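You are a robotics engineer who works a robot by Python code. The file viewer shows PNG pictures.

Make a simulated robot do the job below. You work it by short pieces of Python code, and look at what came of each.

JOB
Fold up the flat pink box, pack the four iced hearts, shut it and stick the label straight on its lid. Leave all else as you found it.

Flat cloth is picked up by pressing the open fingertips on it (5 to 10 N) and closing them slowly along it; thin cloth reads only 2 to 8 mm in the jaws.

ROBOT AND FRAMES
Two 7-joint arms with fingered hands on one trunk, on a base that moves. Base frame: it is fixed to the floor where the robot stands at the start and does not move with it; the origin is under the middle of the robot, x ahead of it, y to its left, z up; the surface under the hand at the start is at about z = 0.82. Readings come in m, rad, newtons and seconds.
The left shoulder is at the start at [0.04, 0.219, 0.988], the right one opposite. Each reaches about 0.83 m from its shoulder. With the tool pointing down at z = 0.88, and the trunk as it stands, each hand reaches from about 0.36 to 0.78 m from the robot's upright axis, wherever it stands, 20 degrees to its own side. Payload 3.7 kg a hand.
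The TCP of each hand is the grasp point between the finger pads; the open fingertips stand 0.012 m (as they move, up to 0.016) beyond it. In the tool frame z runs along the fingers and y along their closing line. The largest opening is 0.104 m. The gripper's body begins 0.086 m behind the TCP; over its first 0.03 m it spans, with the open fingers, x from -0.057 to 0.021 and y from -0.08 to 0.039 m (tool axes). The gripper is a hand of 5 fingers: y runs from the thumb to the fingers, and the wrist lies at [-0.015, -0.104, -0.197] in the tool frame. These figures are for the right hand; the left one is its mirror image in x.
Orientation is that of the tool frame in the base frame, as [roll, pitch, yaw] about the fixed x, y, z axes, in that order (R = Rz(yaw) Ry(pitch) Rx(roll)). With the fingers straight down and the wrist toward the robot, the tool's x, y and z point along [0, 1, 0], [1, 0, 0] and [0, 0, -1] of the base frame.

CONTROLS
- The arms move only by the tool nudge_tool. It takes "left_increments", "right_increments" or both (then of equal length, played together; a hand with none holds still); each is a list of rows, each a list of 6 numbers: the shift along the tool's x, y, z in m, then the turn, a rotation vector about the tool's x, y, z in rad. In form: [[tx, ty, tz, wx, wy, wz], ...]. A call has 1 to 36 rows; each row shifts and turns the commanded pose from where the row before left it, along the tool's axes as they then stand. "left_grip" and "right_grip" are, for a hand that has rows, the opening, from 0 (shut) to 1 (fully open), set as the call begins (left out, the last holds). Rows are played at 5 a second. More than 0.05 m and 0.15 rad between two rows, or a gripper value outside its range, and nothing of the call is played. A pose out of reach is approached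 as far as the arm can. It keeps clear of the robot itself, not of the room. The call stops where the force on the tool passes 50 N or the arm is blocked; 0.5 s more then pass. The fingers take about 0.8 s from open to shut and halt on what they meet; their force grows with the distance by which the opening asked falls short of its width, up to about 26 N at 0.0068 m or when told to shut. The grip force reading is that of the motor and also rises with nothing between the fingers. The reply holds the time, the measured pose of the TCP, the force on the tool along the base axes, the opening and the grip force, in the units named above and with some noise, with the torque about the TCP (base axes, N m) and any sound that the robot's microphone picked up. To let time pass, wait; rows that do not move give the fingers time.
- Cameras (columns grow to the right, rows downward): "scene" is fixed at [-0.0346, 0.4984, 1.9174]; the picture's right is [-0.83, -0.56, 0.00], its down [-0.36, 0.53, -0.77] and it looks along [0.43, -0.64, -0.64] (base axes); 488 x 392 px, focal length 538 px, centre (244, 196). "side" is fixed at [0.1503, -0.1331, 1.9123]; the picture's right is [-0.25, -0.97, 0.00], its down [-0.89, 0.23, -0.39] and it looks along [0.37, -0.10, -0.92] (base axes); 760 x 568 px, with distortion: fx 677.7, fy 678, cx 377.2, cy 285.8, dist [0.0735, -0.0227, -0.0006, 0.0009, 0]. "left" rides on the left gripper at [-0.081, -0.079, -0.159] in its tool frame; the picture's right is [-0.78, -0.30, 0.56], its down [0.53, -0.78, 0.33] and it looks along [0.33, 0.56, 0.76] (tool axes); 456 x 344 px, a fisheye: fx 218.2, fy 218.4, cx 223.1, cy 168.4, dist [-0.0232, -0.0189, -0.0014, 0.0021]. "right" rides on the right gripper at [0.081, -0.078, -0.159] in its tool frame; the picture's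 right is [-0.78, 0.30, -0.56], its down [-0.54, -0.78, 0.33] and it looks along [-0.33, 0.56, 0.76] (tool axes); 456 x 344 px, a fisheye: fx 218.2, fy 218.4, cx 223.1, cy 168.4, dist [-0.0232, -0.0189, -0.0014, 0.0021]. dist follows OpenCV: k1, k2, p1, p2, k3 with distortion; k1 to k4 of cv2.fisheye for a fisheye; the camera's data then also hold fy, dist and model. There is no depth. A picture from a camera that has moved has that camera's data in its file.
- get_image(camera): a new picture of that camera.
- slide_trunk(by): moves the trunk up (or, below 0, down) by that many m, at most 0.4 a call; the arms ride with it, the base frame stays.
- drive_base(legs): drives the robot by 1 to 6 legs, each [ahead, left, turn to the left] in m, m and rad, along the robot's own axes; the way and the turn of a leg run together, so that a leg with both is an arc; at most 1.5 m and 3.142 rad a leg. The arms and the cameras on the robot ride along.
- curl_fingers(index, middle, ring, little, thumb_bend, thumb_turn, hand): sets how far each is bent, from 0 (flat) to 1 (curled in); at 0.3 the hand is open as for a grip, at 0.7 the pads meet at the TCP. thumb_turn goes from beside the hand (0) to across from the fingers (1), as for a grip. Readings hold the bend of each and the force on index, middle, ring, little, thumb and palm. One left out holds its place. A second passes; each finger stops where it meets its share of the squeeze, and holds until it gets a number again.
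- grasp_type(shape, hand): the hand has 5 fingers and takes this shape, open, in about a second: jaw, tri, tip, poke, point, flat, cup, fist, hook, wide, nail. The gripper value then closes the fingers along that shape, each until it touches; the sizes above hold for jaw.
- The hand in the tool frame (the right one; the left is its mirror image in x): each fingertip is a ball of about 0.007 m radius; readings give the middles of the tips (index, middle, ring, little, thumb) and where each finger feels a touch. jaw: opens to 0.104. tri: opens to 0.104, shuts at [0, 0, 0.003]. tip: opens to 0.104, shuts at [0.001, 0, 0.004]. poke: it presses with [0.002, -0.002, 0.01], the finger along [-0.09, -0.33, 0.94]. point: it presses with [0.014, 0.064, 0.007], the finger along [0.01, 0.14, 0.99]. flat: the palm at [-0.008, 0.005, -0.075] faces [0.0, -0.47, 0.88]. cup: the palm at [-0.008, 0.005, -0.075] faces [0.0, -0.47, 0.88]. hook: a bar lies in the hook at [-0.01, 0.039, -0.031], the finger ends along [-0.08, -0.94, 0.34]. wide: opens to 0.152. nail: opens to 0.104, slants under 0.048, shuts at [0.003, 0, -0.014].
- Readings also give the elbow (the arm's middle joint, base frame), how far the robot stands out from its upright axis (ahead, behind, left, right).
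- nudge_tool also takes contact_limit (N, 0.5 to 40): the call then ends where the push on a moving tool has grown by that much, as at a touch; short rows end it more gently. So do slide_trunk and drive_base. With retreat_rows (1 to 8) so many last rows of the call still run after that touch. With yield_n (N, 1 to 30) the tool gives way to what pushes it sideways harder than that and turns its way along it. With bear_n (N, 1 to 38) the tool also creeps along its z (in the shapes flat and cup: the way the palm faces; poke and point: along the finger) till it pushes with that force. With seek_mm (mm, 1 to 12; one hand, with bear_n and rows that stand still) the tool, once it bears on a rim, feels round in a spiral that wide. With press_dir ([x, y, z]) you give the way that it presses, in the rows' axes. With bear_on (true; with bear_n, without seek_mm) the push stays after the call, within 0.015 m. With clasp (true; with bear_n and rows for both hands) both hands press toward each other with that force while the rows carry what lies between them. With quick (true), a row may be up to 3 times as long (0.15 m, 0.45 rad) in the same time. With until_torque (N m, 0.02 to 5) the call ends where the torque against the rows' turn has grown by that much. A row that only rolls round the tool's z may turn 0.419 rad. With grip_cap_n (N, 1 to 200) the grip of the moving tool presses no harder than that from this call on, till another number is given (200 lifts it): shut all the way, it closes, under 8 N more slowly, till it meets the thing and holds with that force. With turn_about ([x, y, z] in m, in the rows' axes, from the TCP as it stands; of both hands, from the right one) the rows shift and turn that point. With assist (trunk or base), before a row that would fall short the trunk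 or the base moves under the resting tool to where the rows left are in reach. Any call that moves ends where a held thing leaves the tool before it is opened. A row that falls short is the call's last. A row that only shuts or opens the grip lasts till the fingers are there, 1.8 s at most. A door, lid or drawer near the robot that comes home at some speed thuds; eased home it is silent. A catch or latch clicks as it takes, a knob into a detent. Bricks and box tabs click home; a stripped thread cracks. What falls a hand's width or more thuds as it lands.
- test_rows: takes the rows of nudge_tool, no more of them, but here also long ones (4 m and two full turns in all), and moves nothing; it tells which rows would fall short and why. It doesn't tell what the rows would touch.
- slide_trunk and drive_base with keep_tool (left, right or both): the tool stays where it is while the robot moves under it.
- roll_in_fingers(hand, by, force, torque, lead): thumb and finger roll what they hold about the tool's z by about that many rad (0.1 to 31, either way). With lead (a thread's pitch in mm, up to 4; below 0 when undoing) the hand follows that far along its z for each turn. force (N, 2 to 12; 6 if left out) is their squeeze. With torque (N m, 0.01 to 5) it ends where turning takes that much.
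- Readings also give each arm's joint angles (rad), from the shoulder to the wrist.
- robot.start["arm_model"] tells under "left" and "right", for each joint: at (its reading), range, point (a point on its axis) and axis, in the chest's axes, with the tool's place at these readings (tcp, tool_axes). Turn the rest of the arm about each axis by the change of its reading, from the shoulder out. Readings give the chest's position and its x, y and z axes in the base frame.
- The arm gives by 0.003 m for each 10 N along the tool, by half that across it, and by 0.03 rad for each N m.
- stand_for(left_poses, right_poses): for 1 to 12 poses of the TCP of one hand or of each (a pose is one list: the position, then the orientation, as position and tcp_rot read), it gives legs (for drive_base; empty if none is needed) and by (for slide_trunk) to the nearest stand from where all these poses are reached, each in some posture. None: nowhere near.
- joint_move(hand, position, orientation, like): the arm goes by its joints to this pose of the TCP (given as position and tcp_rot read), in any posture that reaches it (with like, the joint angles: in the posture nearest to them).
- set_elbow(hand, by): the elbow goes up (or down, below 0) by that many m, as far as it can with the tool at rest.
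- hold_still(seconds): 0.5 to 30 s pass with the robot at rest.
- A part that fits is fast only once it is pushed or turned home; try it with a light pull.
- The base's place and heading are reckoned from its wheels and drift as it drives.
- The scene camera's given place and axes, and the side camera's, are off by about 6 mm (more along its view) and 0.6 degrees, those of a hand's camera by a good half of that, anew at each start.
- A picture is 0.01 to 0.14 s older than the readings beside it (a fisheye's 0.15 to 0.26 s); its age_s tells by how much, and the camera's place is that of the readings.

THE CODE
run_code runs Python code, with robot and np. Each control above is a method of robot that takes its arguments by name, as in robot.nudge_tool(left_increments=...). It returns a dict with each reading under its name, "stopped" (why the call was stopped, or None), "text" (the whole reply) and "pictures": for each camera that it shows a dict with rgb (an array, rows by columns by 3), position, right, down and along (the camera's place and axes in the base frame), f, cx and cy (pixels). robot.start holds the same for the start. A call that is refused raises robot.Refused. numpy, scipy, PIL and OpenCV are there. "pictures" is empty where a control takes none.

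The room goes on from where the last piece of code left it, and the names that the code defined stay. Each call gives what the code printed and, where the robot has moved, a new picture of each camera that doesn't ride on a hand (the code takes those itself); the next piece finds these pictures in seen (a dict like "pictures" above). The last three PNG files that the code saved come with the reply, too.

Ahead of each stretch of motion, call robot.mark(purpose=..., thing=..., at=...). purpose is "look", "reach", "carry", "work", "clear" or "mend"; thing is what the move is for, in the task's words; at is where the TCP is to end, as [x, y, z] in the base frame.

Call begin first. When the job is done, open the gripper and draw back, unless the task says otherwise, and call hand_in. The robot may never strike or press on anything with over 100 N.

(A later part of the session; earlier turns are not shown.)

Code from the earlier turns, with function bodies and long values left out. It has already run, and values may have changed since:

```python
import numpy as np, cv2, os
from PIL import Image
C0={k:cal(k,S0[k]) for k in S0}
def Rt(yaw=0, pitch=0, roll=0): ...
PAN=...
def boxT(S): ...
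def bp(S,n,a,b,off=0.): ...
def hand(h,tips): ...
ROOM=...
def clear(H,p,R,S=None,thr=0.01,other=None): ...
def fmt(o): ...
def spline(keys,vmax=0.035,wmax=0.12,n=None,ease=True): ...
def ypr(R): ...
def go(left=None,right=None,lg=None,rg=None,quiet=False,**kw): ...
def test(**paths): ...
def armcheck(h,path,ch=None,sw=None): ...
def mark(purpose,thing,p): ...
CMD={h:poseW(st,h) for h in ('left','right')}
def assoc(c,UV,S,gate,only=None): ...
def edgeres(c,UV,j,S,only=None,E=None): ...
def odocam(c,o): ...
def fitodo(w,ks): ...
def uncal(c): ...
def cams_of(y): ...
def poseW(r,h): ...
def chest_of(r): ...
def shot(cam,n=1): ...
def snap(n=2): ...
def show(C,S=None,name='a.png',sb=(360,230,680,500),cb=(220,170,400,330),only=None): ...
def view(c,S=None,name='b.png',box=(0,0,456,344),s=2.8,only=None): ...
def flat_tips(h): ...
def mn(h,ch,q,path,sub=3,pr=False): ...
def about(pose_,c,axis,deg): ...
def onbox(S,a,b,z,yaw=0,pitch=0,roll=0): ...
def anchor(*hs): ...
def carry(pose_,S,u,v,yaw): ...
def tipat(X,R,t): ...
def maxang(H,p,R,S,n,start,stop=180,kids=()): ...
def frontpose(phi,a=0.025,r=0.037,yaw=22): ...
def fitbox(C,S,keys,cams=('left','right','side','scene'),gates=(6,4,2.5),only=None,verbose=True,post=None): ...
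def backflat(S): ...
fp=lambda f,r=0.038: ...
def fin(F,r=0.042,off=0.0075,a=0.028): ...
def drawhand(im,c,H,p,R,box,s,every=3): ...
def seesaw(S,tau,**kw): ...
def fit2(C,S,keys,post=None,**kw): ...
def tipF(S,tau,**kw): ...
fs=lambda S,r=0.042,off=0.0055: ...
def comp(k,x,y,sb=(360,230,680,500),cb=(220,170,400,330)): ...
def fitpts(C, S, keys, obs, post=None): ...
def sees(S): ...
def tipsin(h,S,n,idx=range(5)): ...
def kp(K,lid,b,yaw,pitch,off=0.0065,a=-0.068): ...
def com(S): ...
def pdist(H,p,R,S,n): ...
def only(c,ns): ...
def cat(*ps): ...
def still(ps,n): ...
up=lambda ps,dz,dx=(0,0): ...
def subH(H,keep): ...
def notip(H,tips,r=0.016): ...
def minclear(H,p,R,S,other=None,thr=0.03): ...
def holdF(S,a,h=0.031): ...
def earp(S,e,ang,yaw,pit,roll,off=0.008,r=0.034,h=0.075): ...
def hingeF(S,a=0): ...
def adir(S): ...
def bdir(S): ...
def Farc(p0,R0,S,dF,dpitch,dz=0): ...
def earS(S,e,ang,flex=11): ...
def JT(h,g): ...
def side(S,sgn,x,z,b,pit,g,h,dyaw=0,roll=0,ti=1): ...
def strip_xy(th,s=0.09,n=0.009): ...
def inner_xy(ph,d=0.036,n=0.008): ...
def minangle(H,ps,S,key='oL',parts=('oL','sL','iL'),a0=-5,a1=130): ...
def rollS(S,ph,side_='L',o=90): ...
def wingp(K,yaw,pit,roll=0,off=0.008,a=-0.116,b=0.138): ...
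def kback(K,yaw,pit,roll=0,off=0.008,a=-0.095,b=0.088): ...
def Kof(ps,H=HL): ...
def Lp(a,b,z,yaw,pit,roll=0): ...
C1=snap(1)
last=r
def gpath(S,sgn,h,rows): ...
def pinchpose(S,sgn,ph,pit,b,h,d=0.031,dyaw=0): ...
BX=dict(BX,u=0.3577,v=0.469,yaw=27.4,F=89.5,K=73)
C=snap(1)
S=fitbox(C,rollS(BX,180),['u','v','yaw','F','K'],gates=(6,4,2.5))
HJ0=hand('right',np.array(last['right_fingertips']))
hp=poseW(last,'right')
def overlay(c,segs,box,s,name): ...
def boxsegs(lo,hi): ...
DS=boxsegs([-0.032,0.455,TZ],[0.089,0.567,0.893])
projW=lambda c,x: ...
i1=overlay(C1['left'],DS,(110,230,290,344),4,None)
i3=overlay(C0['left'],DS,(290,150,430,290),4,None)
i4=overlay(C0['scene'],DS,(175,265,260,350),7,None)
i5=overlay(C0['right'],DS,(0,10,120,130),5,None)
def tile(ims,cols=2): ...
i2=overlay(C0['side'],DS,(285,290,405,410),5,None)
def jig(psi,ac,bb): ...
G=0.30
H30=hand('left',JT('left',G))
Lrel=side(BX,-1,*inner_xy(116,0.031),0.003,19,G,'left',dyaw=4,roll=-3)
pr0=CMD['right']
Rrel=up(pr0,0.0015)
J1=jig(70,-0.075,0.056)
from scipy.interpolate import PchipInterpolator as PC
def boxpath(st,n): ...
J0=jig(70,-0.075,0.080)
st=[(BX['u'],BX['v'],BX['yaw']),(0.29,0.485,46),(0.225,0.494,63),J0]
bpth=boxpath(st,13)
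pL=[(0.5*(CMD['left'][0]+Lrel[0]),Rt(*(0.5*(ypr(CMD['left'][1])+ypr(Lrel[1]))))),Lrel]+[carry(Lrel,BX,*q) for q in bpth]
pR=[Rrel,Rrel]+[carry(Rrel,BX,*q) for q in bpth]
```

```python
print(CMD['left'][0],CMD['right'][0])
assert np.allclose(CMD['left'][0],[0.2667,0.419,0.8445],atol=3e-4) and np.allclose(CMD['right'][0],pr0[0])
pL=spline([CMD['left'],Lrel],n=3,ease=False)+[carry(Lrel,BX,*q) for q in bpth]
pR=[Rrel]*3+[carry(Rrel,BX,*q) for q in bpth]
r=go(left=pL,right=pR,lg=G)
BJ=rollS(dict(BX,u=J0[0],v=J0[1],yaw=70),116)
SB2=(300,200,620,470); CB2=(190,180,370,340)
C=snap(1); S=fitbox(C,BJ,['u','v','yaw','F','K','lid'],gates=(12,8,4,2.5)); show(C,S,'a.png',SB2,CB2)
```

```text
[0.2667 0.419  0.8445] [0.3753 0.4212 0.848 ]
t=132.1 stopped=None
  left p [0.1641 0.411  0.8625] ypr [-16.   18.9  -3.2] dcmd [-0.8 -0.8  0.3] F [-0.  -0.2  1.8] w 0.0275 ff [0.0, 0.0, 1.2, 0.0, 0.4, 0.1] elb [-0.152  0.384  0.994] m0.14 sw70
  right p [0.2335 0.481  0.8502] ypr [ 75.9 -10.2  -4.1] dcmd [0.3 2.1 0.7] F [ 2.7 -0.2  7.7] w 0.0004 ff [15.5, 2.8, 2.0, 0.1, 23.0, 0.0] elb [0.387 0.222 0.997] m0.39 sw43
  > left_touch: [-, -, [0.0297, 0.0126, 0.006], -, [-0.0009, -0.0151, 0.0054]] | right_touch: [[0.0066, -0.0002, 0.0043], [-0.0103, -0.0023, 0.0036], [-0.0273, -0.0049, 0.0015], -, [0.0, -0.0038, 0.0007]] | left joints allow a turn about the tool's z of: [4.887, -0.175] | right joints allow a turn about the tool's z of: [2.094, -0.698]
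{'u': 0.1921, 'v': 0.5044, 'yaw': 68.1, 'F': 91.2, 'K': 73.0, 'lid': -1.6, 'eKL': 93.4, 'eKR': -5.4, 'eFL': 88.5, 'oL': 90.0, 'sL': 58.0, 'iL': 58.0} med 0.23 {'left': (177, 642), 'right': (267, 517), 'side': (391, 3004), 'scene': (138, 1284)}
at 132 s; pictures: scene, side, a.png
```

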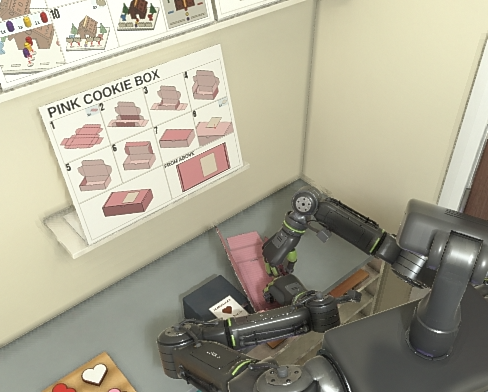

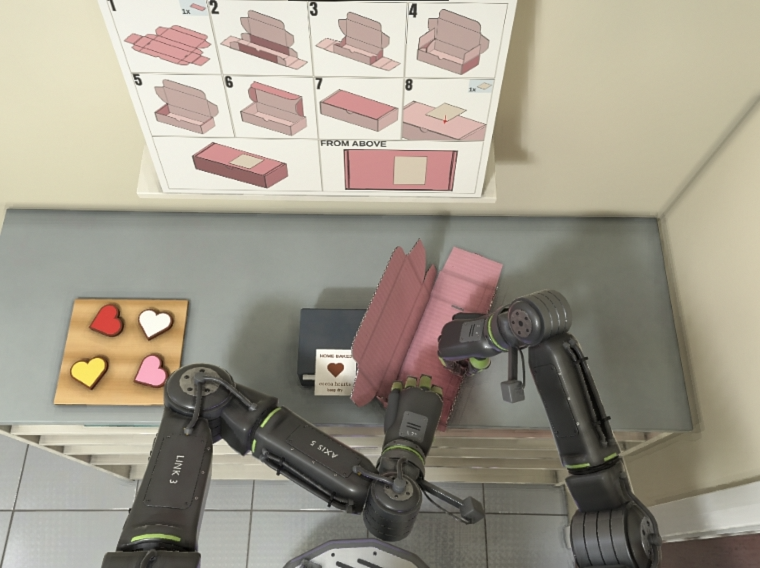

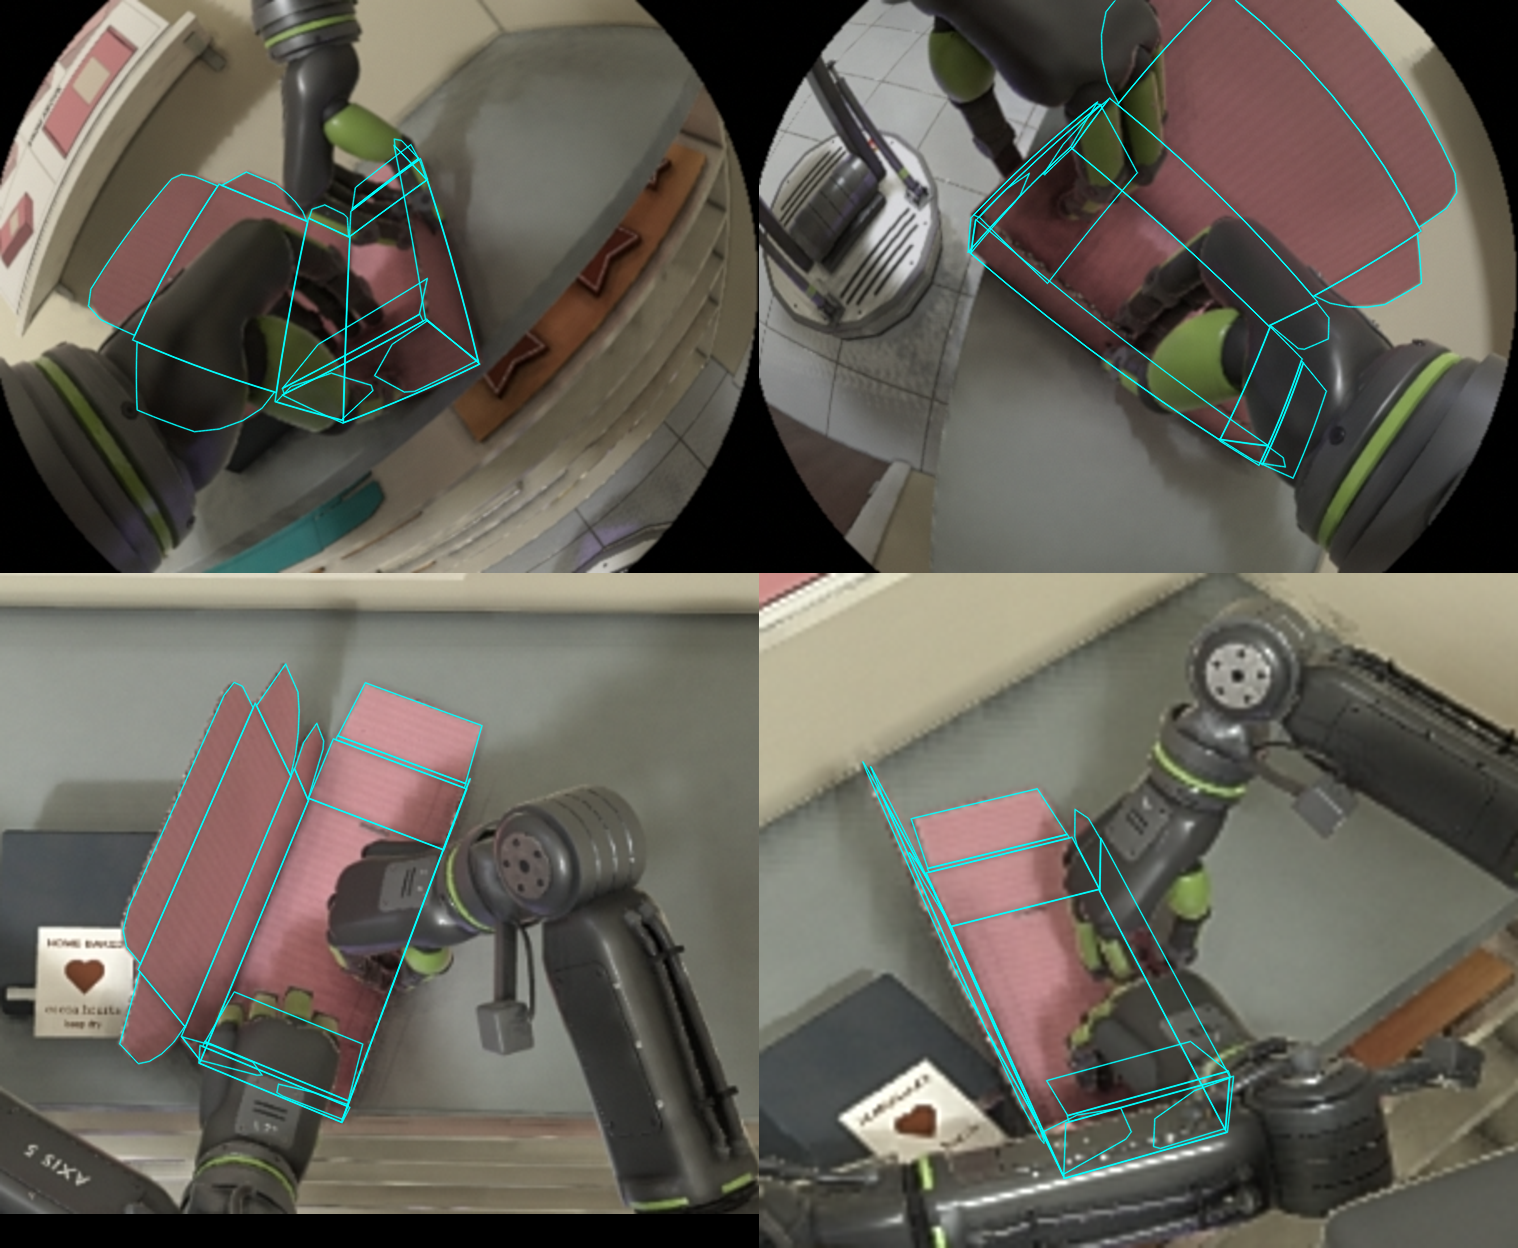

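```python
BX=dict(S); dv=bdir(BX)*0.0250
mv=lambda ps,d: (ps[0]+d,ps[1])
pL=spline([CMD['left'],mv(CMD['left'],dv)],n=4); pR=spline([CMD['right'],mv(CMD['right'],dv)],n=4)
pL+= [pL[-1]]; pR+=[mv(pR[-1],-bdir(BX)*0.001)]
mark('mend','pink box: back wall upright against the dispenser',pR[-1][0]); r=go(left=pL,right=pR)
print(r['left_joint angles'],r['left_fingertips'])
C=snap(1); S=fitbox(C,dict(BX,u=BX['u']+dv[0],v=BX['v']+dv[1],K=86),['u','v','yaw','F','K','lid'],gates=(12,8,4,2.5)); show(C,S,'a.png',SB2,CB2); tipsin('left',S,'base')
```

```text
t=133.3 stopped=None
  left p [0.1418 0.4203 0.8624] ypr [-16.1  19.1  -3.2] dcmd [ 0.  -0.8  0.2] F [-0.6 -0.9  0.8] w 0.0275 ff [0.0, 0.1, 0.8, 0.0, 1.3, 0.0] elb [-0.183  0.385  0.993] m0.18 sw72
  right p [0.2113 0.4883 0.8488] ypr [ 75.9 -10.2  -4.2] dcmd [ 0.4  0.5 -0.7] F [0.7 1.  6.4] w 0.0004 ff [16.4, 3.1, 2.0, 0.0, 22.3, 0.0] elb [0.371 0.23  1.   ] m0.41 sw43
  > left_touch: [-, -, [0.0281, 0.011, 0.0052], -, [-0.0004, -0.0168, 0.005]] | right_touch: [[0.0058, 0.0002, 0.0043], [-0.0111, -0.0018, 0.0034], [-0.0271, -0.0051, 0.0012], -, [-0.0012, -0.0035, 0.0007]] | left joints allow a turn about the tool's z of: [4.887, -0.175] | right joints allow a turn about the tool's z of: [2.094, -0.524]
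[1.026, 0.48, -1.553, 2.227, 0.058, -1.829, 1.553] [[-0.0058, 0.02, 0.003], [0.0106, 0.021, 0.0039], [0.0276, 0.0166, 0.0005], [0.0421, 0.0183, -0.0116], [0.0002, -0.0219, 0.0034]]
{'u': 0.165, 'v': 0.5148, 'yaw': 66.8, 'F': 86.3, 'K': 85.9, 'lid': 3.0, 'eKL': 93.4, 'eKR': -5.4, 'eFL': 88.5, 'oL': 90.0, 'sL': 58.0, 'iL': 58.0} med 0.64 {'left': (140, 624), 'right': (213, 408), 'side': (208, 2874), 'scene': (105, 1253)}
left 0 [0.153  0.4377 0.8658] in base [-0.0756 -0.0193  0.0452]
left 1 [0.1376 0.4435 0.8662] in base [-0.0764 -0.0029  0.0456]
left 2 [0.1199 0.4431 0.8689] in base [-0.0837  0.0132  0.0483]
left 3 [0.106  0.4446 0.8816] in base [-0.0877  0.0266  0.0611]
left 4 [0.1356 0.4017 0.852 ] in base [-0.1156 -0.0175  0.0315]
at 133 s; pictures: scene, side, a.png
```

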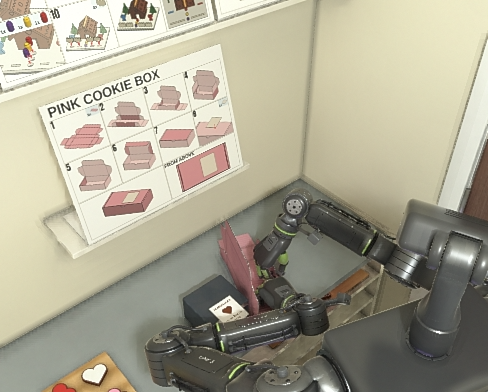

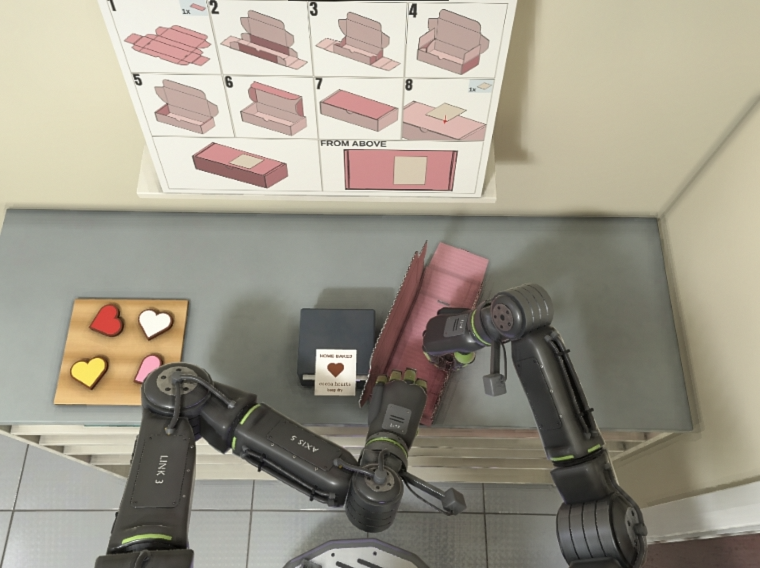

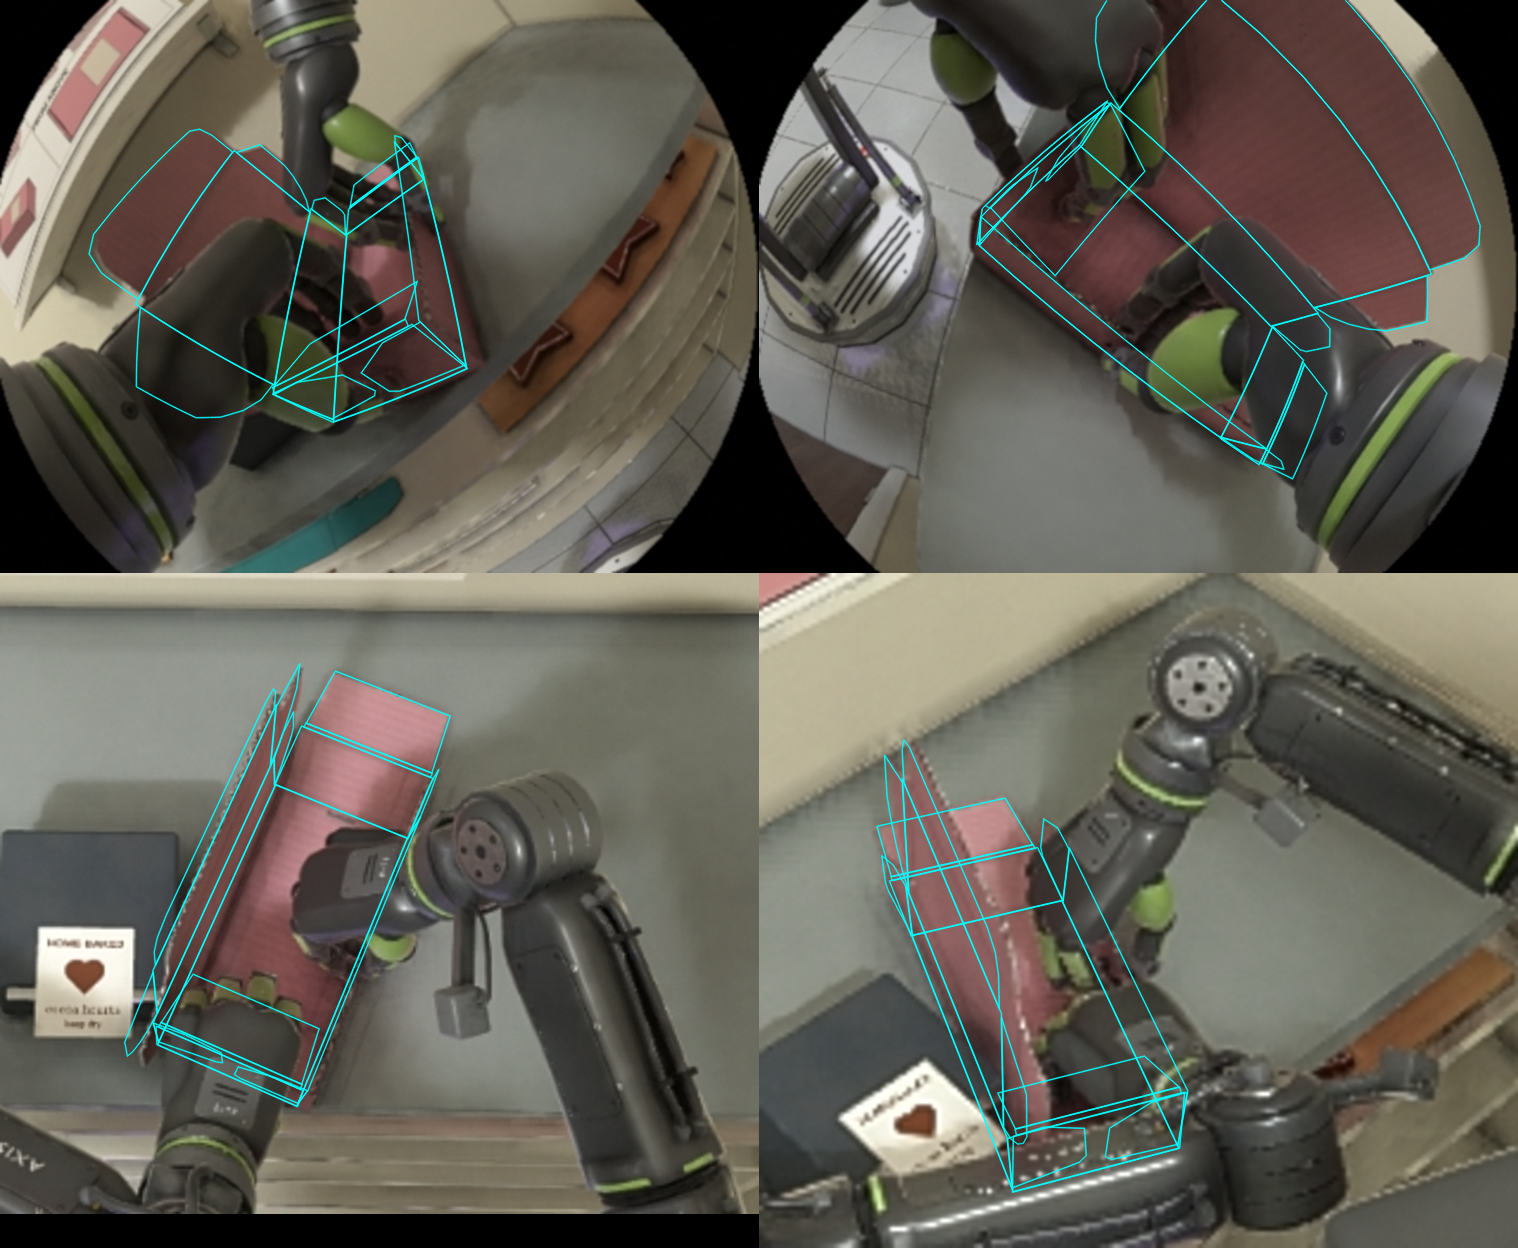

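```python
best=None
for K0,l0,y0 in ((88,2,68.5),(90,4,69),(86,6,68.5)):
    S=fitbox(C,dict(BX,u=0.170,v=0.5135,yaw=y0,K=K0,lid=l0,F=91),['u','v','yaw','F','K','lid'],gates=(4,3,2))
show(C,S,'a.png',SB2,CB2); tipsin('left',S,'base')
```

```text
{'u': 0.1705, 'v': 0.5116, 'yaw': 68.8, 'F': 91.7, 'K': 87.6, 'lid': 0.9, 'eKL': 93.4, 'eKR': -5.4, 'eFL': 88.5, 'oL': 90.0, 'sL': 58.0, 'iL': 58.0} med 0.3 {'left': (122, 624), 'right': (109, 408), 'side': (237, 2874), 'scene': (122, 1253)}
{'u': 0.1714, 'v': 0.5114, 'yaw': 69.1, 'F': 93.5, 'K': 85.0, 'lid': 6.9, 'eKL': 93.4, 'eKR': -5.4, 'eFL': 88.5, 'oL': 90.0, 'sL': 58.0, 'iL': 58.0} med 0.28 {'left': (45, 624), 'right': (58, 408), 'side': (144, 2874), 'scene': (107, 1253)}
{'u': 0.1705, 'v': 0.5116, 'yaw': 68.8, 'F': 91.4, 'K': 87.5, 'lid': 1.0, 'eKL': 93.4, 'eKR': -5.4, 'eFL': 88.5, 'oL': 90.0, 'sL': 58.0, 'iL': 58.0} med 0.3 {'left': (122, 624), 'right': (110, 408), 'side': (234, 2874), 'scene': (122, 1253)}
left 0 [0.153  0.4377 0.8658] in base [-0.0752 -0.0104  0.0452]
left 1 [0.1376 0.4435 0.8662] in base [-0.0754  0.006   0.0456]
left 2 [0.1199 0.4431 0.8689] in base [-0.0822  0.0224  0.0483]
left 3 [0.106  0.4446 0.8816] in base [-0.0858  0.0359  0.0611]
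left 4 [0.1356 0.4017 0.852 ] in base [-0.1151 -0.0072  0.0315]
at 133 s; pictures: a.png
```

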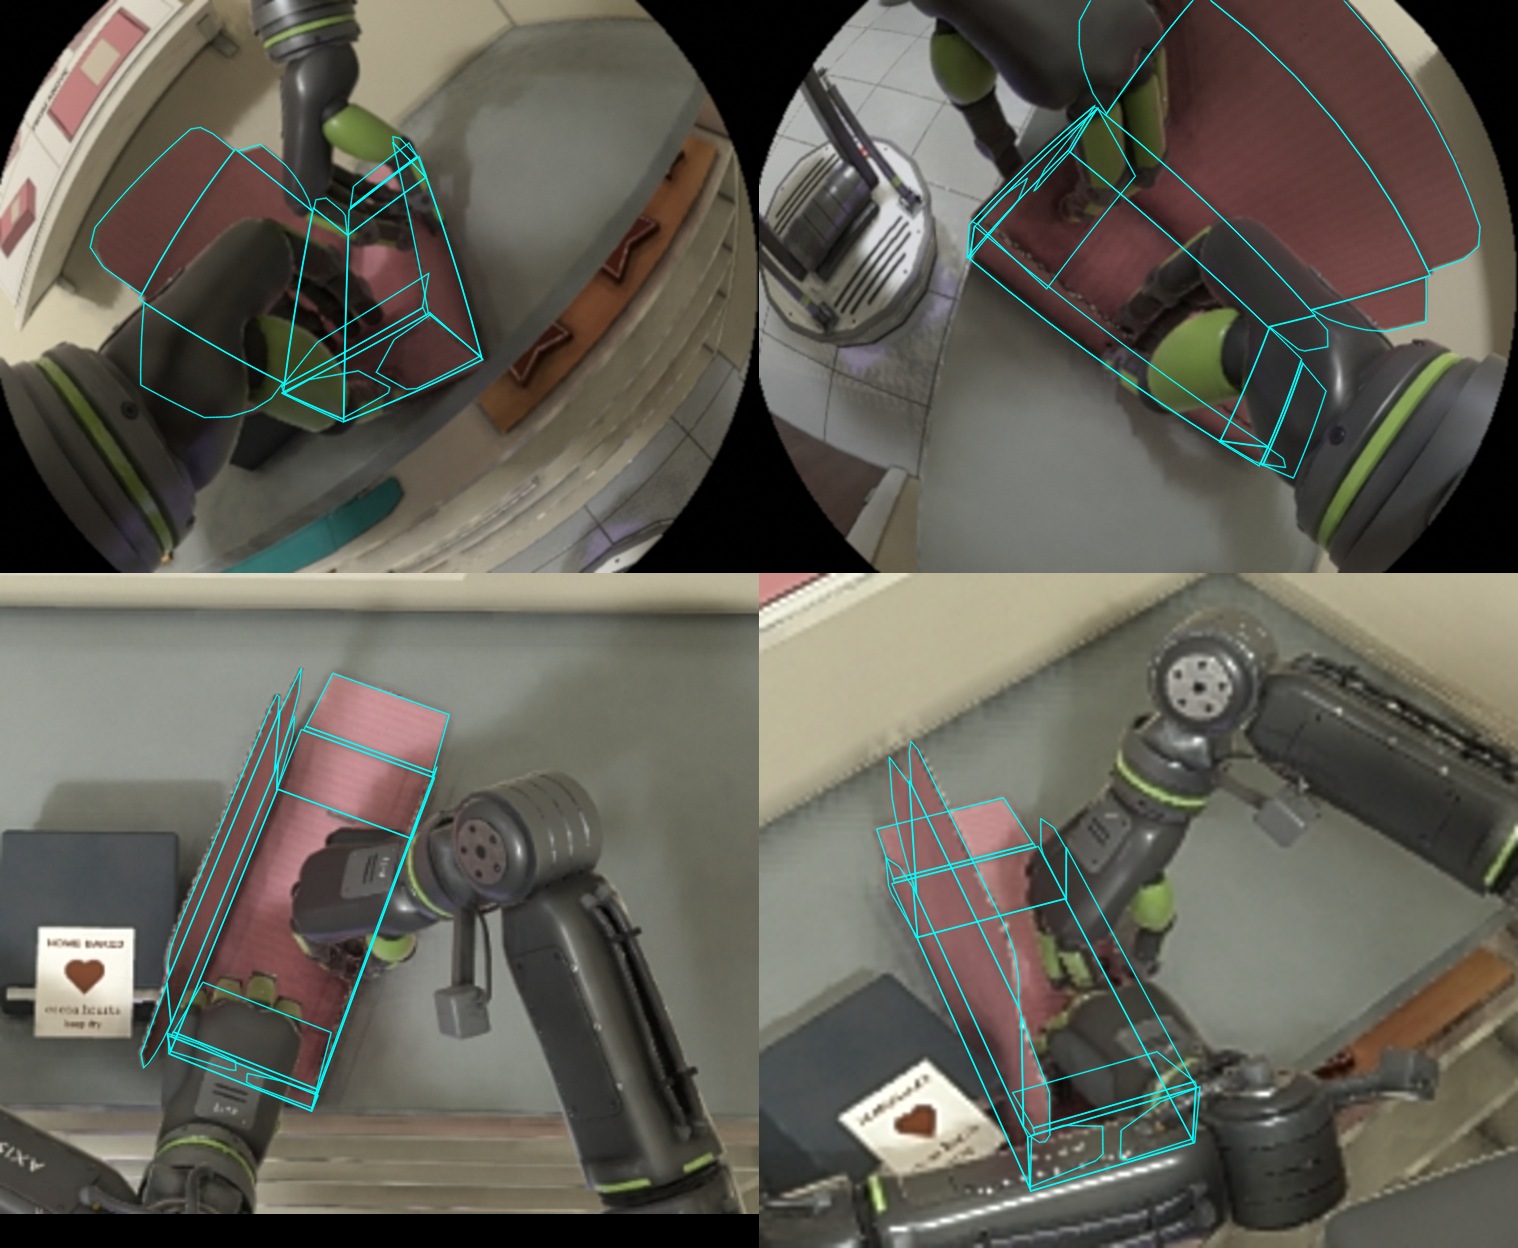

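```python
BX=dict(S); anchor('left')
def pinchpose(S,sgn,ph,pit,b,h,d=0.031,dyaw=0,roll=0):
    x,z=inner_xy(ph,d); gap=(x+0.008)/np.cos(np.radians(pit))-0.015; g=max(gap,0)/0.104
    return side(S,sgn,x,z,b,pit,g,h,dyaw=dyaw,roll=roll),g
ks=[pinchpose(BX,-1,ph,pit,0.003,'left',dyaw=dy,roll=ro) for ph,pit,dy,ro in ((135,14,2,-2),(152,9,0,-1))]
print([round(k[1],2) for k in ks])
pL=spline([CMD['left']]+[k[0] for k in ks],n=4)
mark('work','left side wall of the pink box',pL[-1][0]); r=go(left=pL,lg=ks[-1][1],grip_cap_n=200)
print(r['left_grasp_force'],r['left_fingertips']); tipsin('left',BX,'base')
```

```text
[np.float64(0.24), np.float64(0.18)]
t=134.7 stopped=None
  left p [0.1417 0.416  0.8515] ypr [-21.2   8.7  -0.7] dcmd [-1.2 -2.2  1.6] F [-3.  -5.9  4.6] w 0.0201 ff [1.4, 0.0, 0.0, 0.0, 8.4, 0.0] elb [-0.2    0.389  1.01 ] m0.31 sw72
  right p [0.2115 0.4888 0.8488] ypr [ 75.9 -10.2  -4.1] dcmd [ 0.7  1.  -0.7] F [2.7 2.6 6.9] w 0.0004 ff [17.0, 2.3, 2.4, 0.0, 22.4, 0.0] elb [0.372 0.232 1.001] m0.41 sw43
  > left_touch: [[-0.0061, 0.007, 0.0049], -, -, -, [0.0001, -0.0094, 0.0036]] | right_touch: [[0.0061, -0.0001, 0.0047], [-0.0098, -0.0021, 0.0035], [-0.0267, -0.0048, 0.0008], -, [0.0001, -0.0031, 0.0012]] | left joints allow a turn about the tool's z of: [4.538, -1.396]
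10.3 [[-0.0056, 0.0126, 0.0028], [0.011, 0.0142, 0.0024], [0.0264, 0.0152, -0.0005], [0.0422, 0.0138, -0.012], [-0.0005, -0.0141, 0.0026]]
left 0 [0.1516 0.426  0.8506] in base [-0.0866 -0.0133  0.03  ]
left 1 [0.1366 0.4334 0.8514] in base [-0.0851  0.0033  0.0309]
left 2 [0.1225 0.4395 0.8546] in base [-0.0846  0.0187  0.0341]
left 3 [0.1068 0.4422 0.866 ] in base [-0.0877  0.0343  0.0454]
left 4 [0.1372 0.4033 0.8468] in base [-0.113  -0.0082  0.0262]
at 135 s; pictures: scene, side
```

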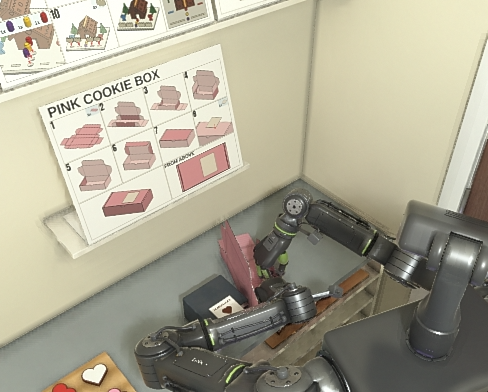

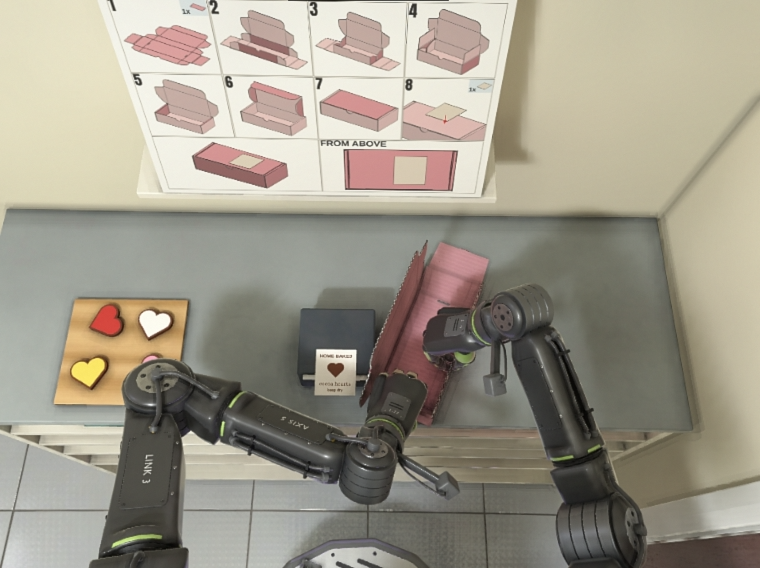

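```python
def sounds(r): return [l for l in r['text'].split('\n') if any(w in l.lower() for w in ('sound','click','heard','thud'))]
p0,R0=CMD['left']; R1=Rt(BX['yaw']-90-3,4,0)
tg=(p0-adir(BX)*0.006+[0,0,-0.003],R1)
pL=spline([(p0,R0),tg],n=3)+still(tg,3)
mark('work','left side wall of the pink box',tg[0]); r=go(left=pL,lg=0)
print(r['left_grasp_force'],r['left_fingertips'],sounds(r)); tipsin('left',BX,'base')
C=snap(1); S=fitbox(C,rollS(BX,180),['u','v','yaw','F','K','lid'],gates=(4,3,2)); show(C,S,'a.png',SB2,CB2)
def bright(a,g=0.6): return np.clip(255*(a/255.)**g,0,255).astype(np.uint8)
Image.fromarray(bright(C['right']['rgb'][40:220,100:300])).resize((1100,990),Image.BICUBIC).save('c.png')
```

```text
t=136.6 stopped=None
  left p [0.1409 0.4122 0.8505] ypr [-24.1   3.9   0.2] dcmd [ 0.2 -0.5  3.6] F [-0.9 -5.5  5.9] w 0.0091 ff [10.0, 4.7, 0.1, 0.0, 21.0, 0.0] elb [-0.208  0.389  1.009] m0.32 sw72
  right p [0.2125 0.4888 0.8485] ypr [ 75.9 -10.2  -4. ] dcmd [ 1.6  1.  -1. ] F [3.2 4.5 5.9] w 0.0004 ff [16.2, 2.0, 3.0, 0.0, 22.3, 0.0] elb [0.372 0.232 1.001] m0.41 sw43
  > left_touch: [[-0.0049, 0.0047, 0.0026], [0.0106, 0.003, 0.0006], -, -, [-0.0005, -0.0027, 0.0014]] | right_touch: [[0.0071, -0.0003, 0.0033], [-0.0111, -0.0023, 0.0047], [-0.0274, -0.0054, 0.0], -, [-0.0004, -0.0028, 0.0012]] | left joints allow a turn about the tool's z of: [3.142, -1.396]
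25.7 [[-0.0052, 0.0088, 0.0022], [0.0109, 0.0079, 0.0018], [0.0269, 0.0088, -0.0007], [0.0432, 0.0089, -0.0118], [-0.0003, -0.0068, 0.0015]] []
left 0 [0.1493 0.4183 0.8489] in base [-0.0947 -0.014   0.0284]
left 1 [0.1343 0.424  0.8492] in base [-0.0948  0.0021  0.0287]
left 2 [0.1199 0.4312 0.8517] in base [-0.0932  0.0181  0.0311]
left 3 [0.1048 0.4373 0.8627] in base [-0.0931  0.0344  0.0422]
left 4 [0.1385 0.406  0.8485] in base [-0.11   -0.0083  0.028 ]
{'u': 0.1704, 'v': 0.5129, 'yaw': 68.4, 'F': 91.5, 'K': 88.6, 'lid': -0.0, 'eKL': 93.4, 'eKR': -5.4, 'eFL': 88.5, 'oL': 90.0, 'sL': 90.0, 'iL': 90.0} med 0.32 {'left': (185, 246), 'right': (99, 272), 'side': (243, 2849), 'scene': (123, 1242)}
at 137 s; pictures: scene, side, a.png, c.png
```

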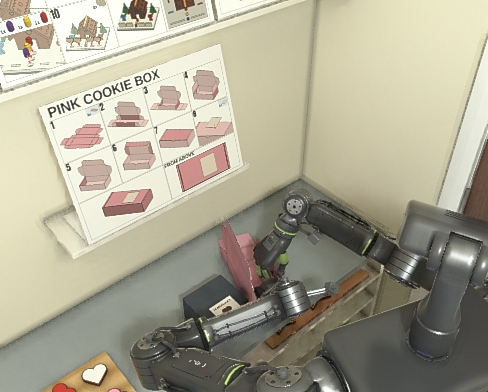

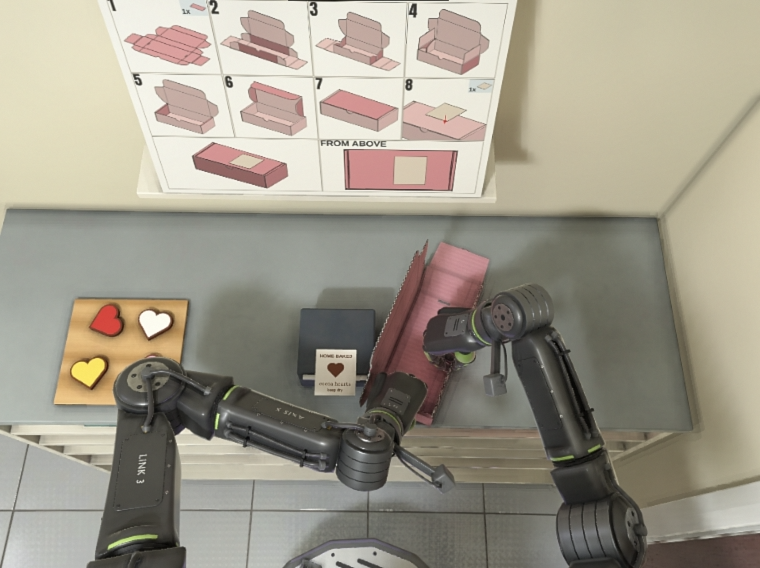

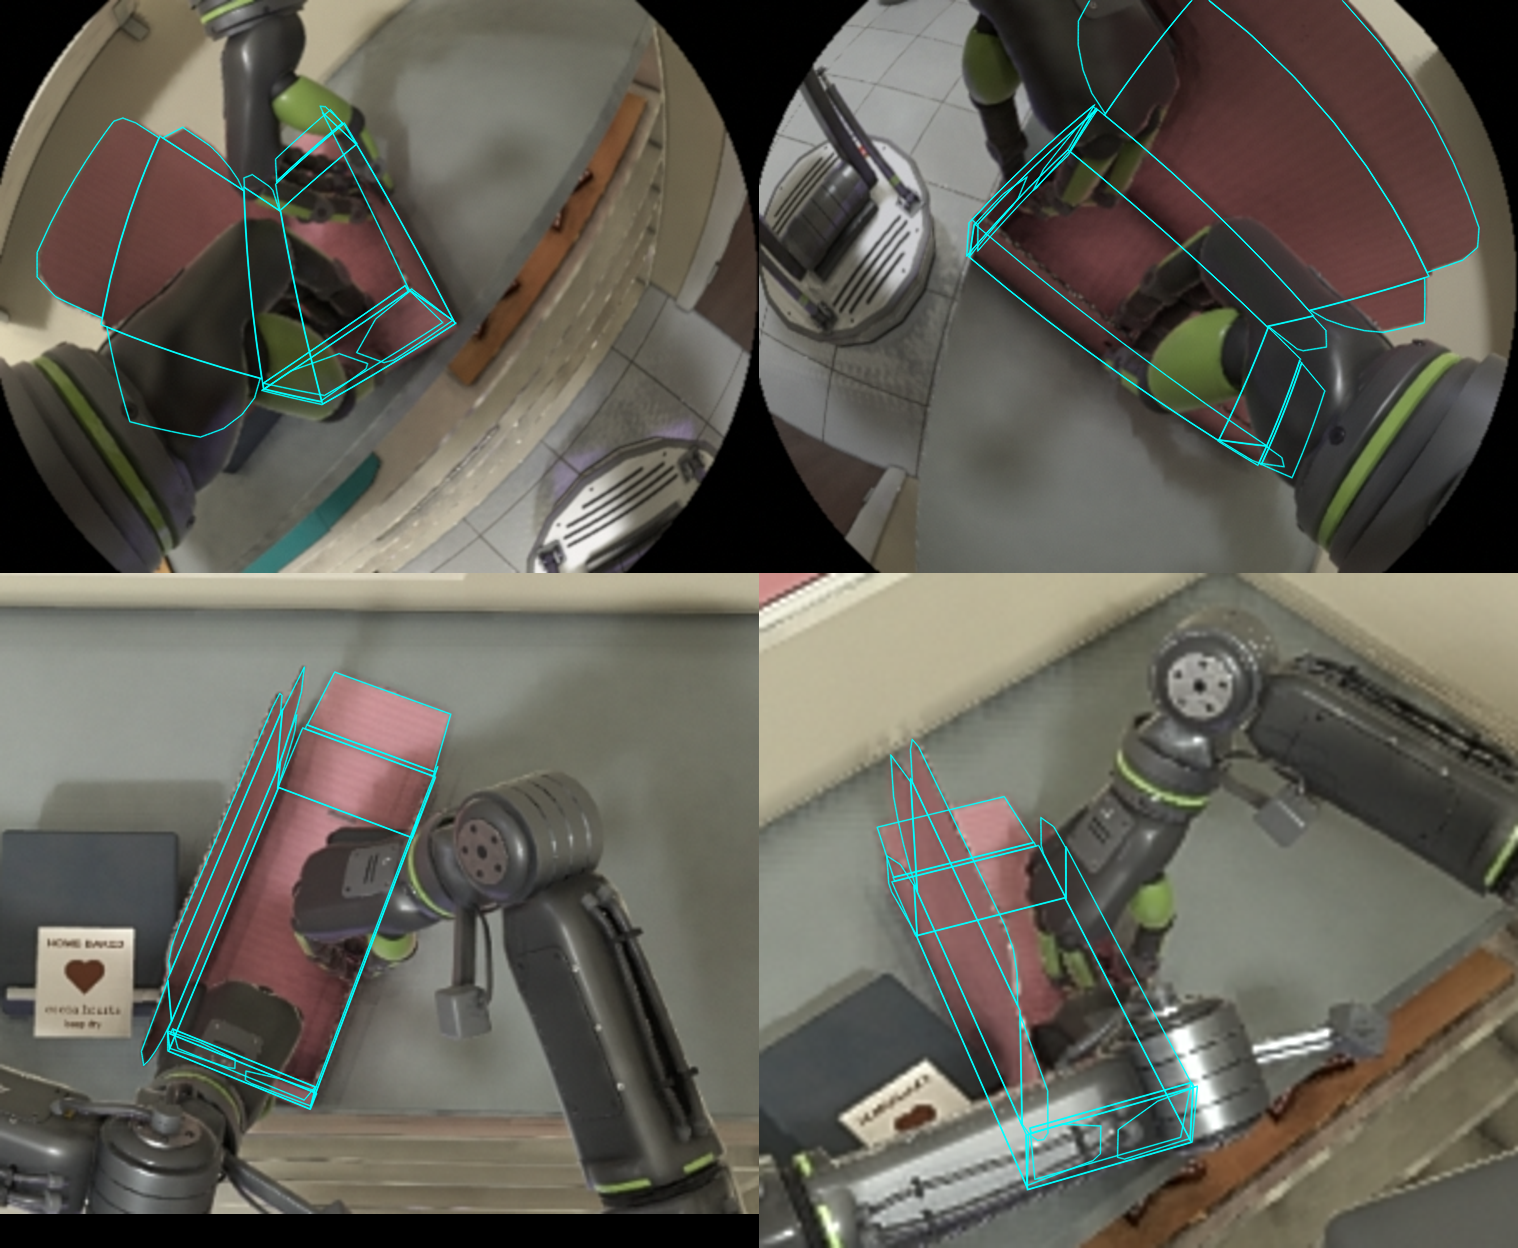

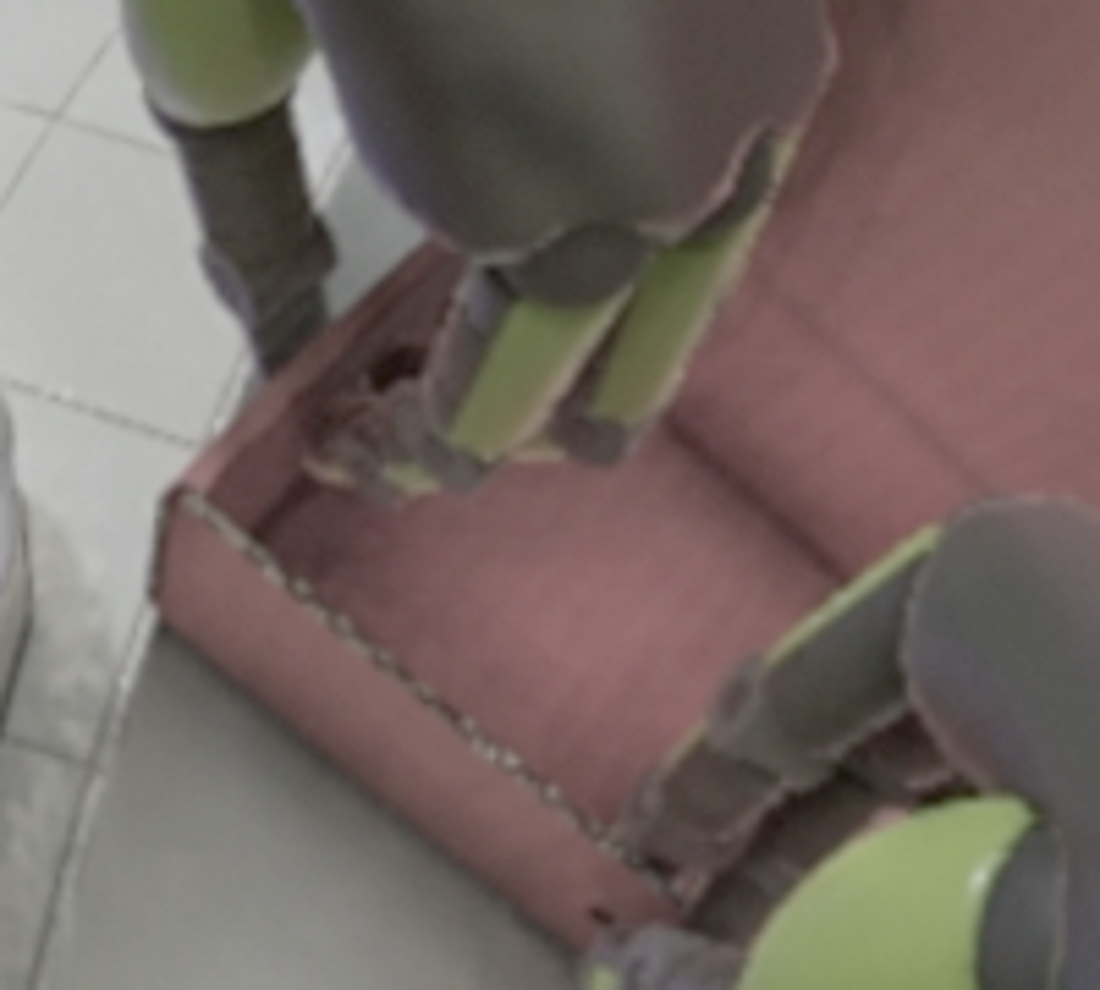

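```python
print(last['text'])
```

```text
time_s: 136.6
left_position: [0.365, -0.2395, 0.8505]
left_tcp_rot: [3.073, 0.004, 0.899]
left_contact_force: [-5.1, 2.3, 5.9]
left_mean force: [-4.78, 3.9, 6.06]
left_moment: [0.01, 0.03, -0.02]
left_gripper_width: 0.0091
left_grasp_force: 25.7
left_shape: jaw
left_bend: [0.7, 0.7, 0.7, 0.7, 0.67, 1.0]
left_finger forces: [10.0, 4.7, 0.1, 0.0, 21.0, 0.0]
left_fingertips: [[-0.0052, 0.0088, 0.0022], [0.0109, 0.0079, 0.0018], [0.0269, 0.0088, -0.0007], [0.0432, 0.0089, -0.0118], [-0.0003, -0.0068, 0.0015]]
left_touch: [[-0.0049, 0.0047, 0.0026], [0.0106, 0.003, 0.0006], -, -, [-0.0005, -0.0027, 0.0014]]
left_joint angles: [1.056, 0.571, -1.431, 2.196, 0.424, -1.609, 1.426]
left_elbow: [0.4291, 0.101, 1.0093]
right_position: [0.4215, -0.3278, 0.8485]
right_tcp_rot: [-2.963, -0.069, 2.645]
right_contact_force: [3.5, -4.2, 5.9]
right_mean force: [3.11, -3.49, 6.1]
right_moment: [-0.03, -0.04, -0.03]
right_gripper_width: 0.0004
right_grasp_force: 25.9
right_shape: jaw
right_bend: [0.71, 0.71, 0.72, 0.72, 0.68, 1.0]
right_finger forces: [16.2, 2.0, 3.0, 0.0, 22.3, 0.0]
right_fingertips: [[0.0064, 0.0036, 0.0025], [-0.0124, 0.0027, 0.0027], [-0.0268, 0.0001, -0.0007], [-0.0422, 0.0025, -0.0124], [-0.0002, -0.0084, 0.0019]]
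right_touch: [[0.0071, -0.0003, 0.0033], [-0.0111, -0.0023, 0.0047], [-0.0274, -0.0054, 0.0], -, [-0.0004, -0.0028, 0.0012]]
right_joint angles: [1.056, 0.061, -0.838, 1.072, 1.178, -1.599, -0.888]
right_elbow: [0.1287, -0.4195, 1.0007]
left joints allow a turn about the tool's z of: [3.142, -1.396]
trunk travel left (down, up): [-0.383, 0.088]
robot x, y, heading: [-0.016, -0.0532, -0.596]
stands out: [0.607, 0.355, 0.439, 0.301]
chest position: [-0.0146, -0.0542, 1.1448]
chest axes: [[0.8305, -0.5571, -0.001], [0.5571, 0.8305, -0.0003], [0.001, -0.0003, 1.0]]
at 137 s; pictures: none, as the robot has not moved
```

```python
p0,R0=CMD['left']; R1=Rt(BX['yaw']-90-3,-4,0)
tg=(p0-adir(BX)*0.0025+[0,0,-0.004],R1)
pL=spline([(p0,R0),tg],n=3)+still(tg,1)
mark('work','left side wall of the pink box',tg[0]); r=go(left=pL)
print(r['left_gripper_width'],r['left_fingertips'],sounds(r)); tipsin('left',BX,'base')
```

```text
t=137.9 stopped=None
  left p [0.1415 0.4121 0.8501] ypr [-24.1  -3.5   0.3] dcmd [1.6 1.7 7.2] F [-0.3 -0.6 10.4] w 0.0093 ff [13.4, 5.8, 1.2, 0.0, 21.2, 0.0] elb [-0.2    0.392  1.015] m0.39 sw72
  right p [0.2123 0.4888 0.8483] ypr [ 75.9 -10.2  -4.1] dcmd [ 1.4  1.  -1.2] F [2.  3.2 5.7] w 0.0004 ff [14.7, 2.4, 3.1, 0.0, 21.6, 0.0] elb [0.372 0.232 1.001] m0.41 sw43
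  > left_touch: [[-0.0026, 0.004, 0.0017], [0.0105, 0.0036, 0.0012], [0.0268, 0.0016, -0.0013], -, [0.001, -0.0032, 0.0006]] | right_touch: [[0.0057, 0.0003, 0.0041], [-0.0117, -0.0028, 0.004], [-0.0258, -0.0047, 0.0006], -, [-0.0001, -0.0029, 0.0008]] | left joints allow a turn about the tool's z of: [2.967, -1.571]
0.0093 [[-0.0034, 0.0075, 0.0018], [0.0109, 0.009, 0.0009], [0.0271, 0.0089, -0.0018], [0.0432, 0.0089, -0.0118], [0.0006, -0.007, 0.0012]] []
left 0 [0.1476 0.4174 0.8479] in base [-0.0961 -0.0127  0.0273]
left 1 [0.1352 0.4247 0.8486] in base [-0.0938  0.0015  0.028 ]
left 2 [0.1204 0.4314 0.8512] in base [-0.0929  0.0177  0.0306]
left 3 [0.1059 0.4385 0.8611] in base [-0.0915  0.0338  0.0405]
left 4 [0.138  0.4059 0.8493] in base [-0.1103 -0.008   0.0288]
at 138 s; pictures: scene, side
```

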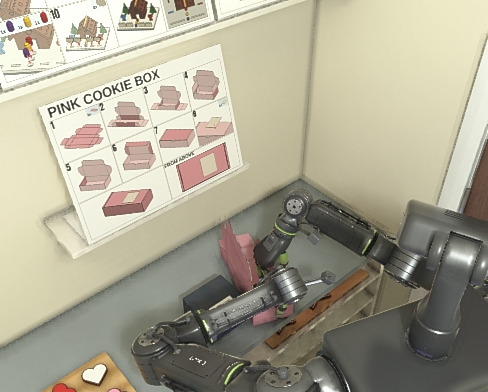

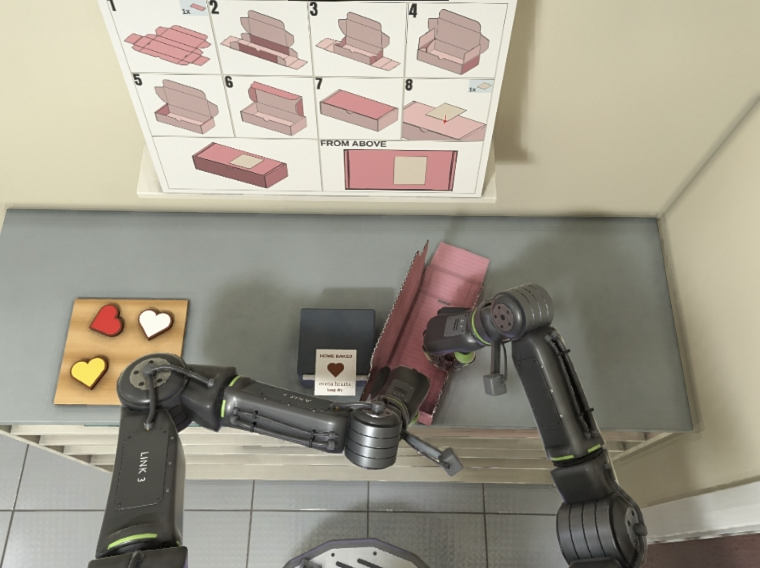

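```python
C=snap(6); S=fitbox(C,rollS(BX,180),['u','v','yaw','F','K','lid'],gates=(4,3,2))
def zoom(c,box,s,g=0.6): return np.array(Image.fromarray(bright(c['rgb'][box[1]:box[3],box[0]:box[2]],g)).resize((int((box[2]-box[0])*s),int((box[3]-box[1])*s)),Image.BICUBIC))
def panelsegs(S,ns):
    out=[]
    for n in ns:
        P_=[bp(S,n,a,b,0) for a,b in PAN[n][3]]; out+=list(zip(P_,P_[1:]+P_[:1]))
    return out
sg=panelsegs(S,['oL','iL','F'])+[(bp(S,'base',-0.1015,-0.011,0.0008),bp(S,'base',-0.1015,0.011,0.0008))]
b1=(115,85,205,165); b2=(190,135,290,215)
Image.fromarray(tile([zoom(C['right'],b1,8),overlay(C['right'],sg,b1,8,None),zoom(C['left'],b2,7.2),overlay(C['left'],sg,b2,7.2,None)])).save('a.png')
```

```text
{'u': 0.1703, 'v': 0.5126, 'yaw': 68.3, 'F': 90.8, 'K': 89.5, 'lid': -0.9, 'eKL': 93.4, 'eKR': -5.4, 'eFL': 88.5, 'oL': 90.0, 'sL': 90.0, 'iL': 90.0} med 0.31 {'left': (197, 254), 'right': (117, 362), 'side': (245, 2819), 'scene': (161, 1256)}
at 138 s; pictures: a.png
```

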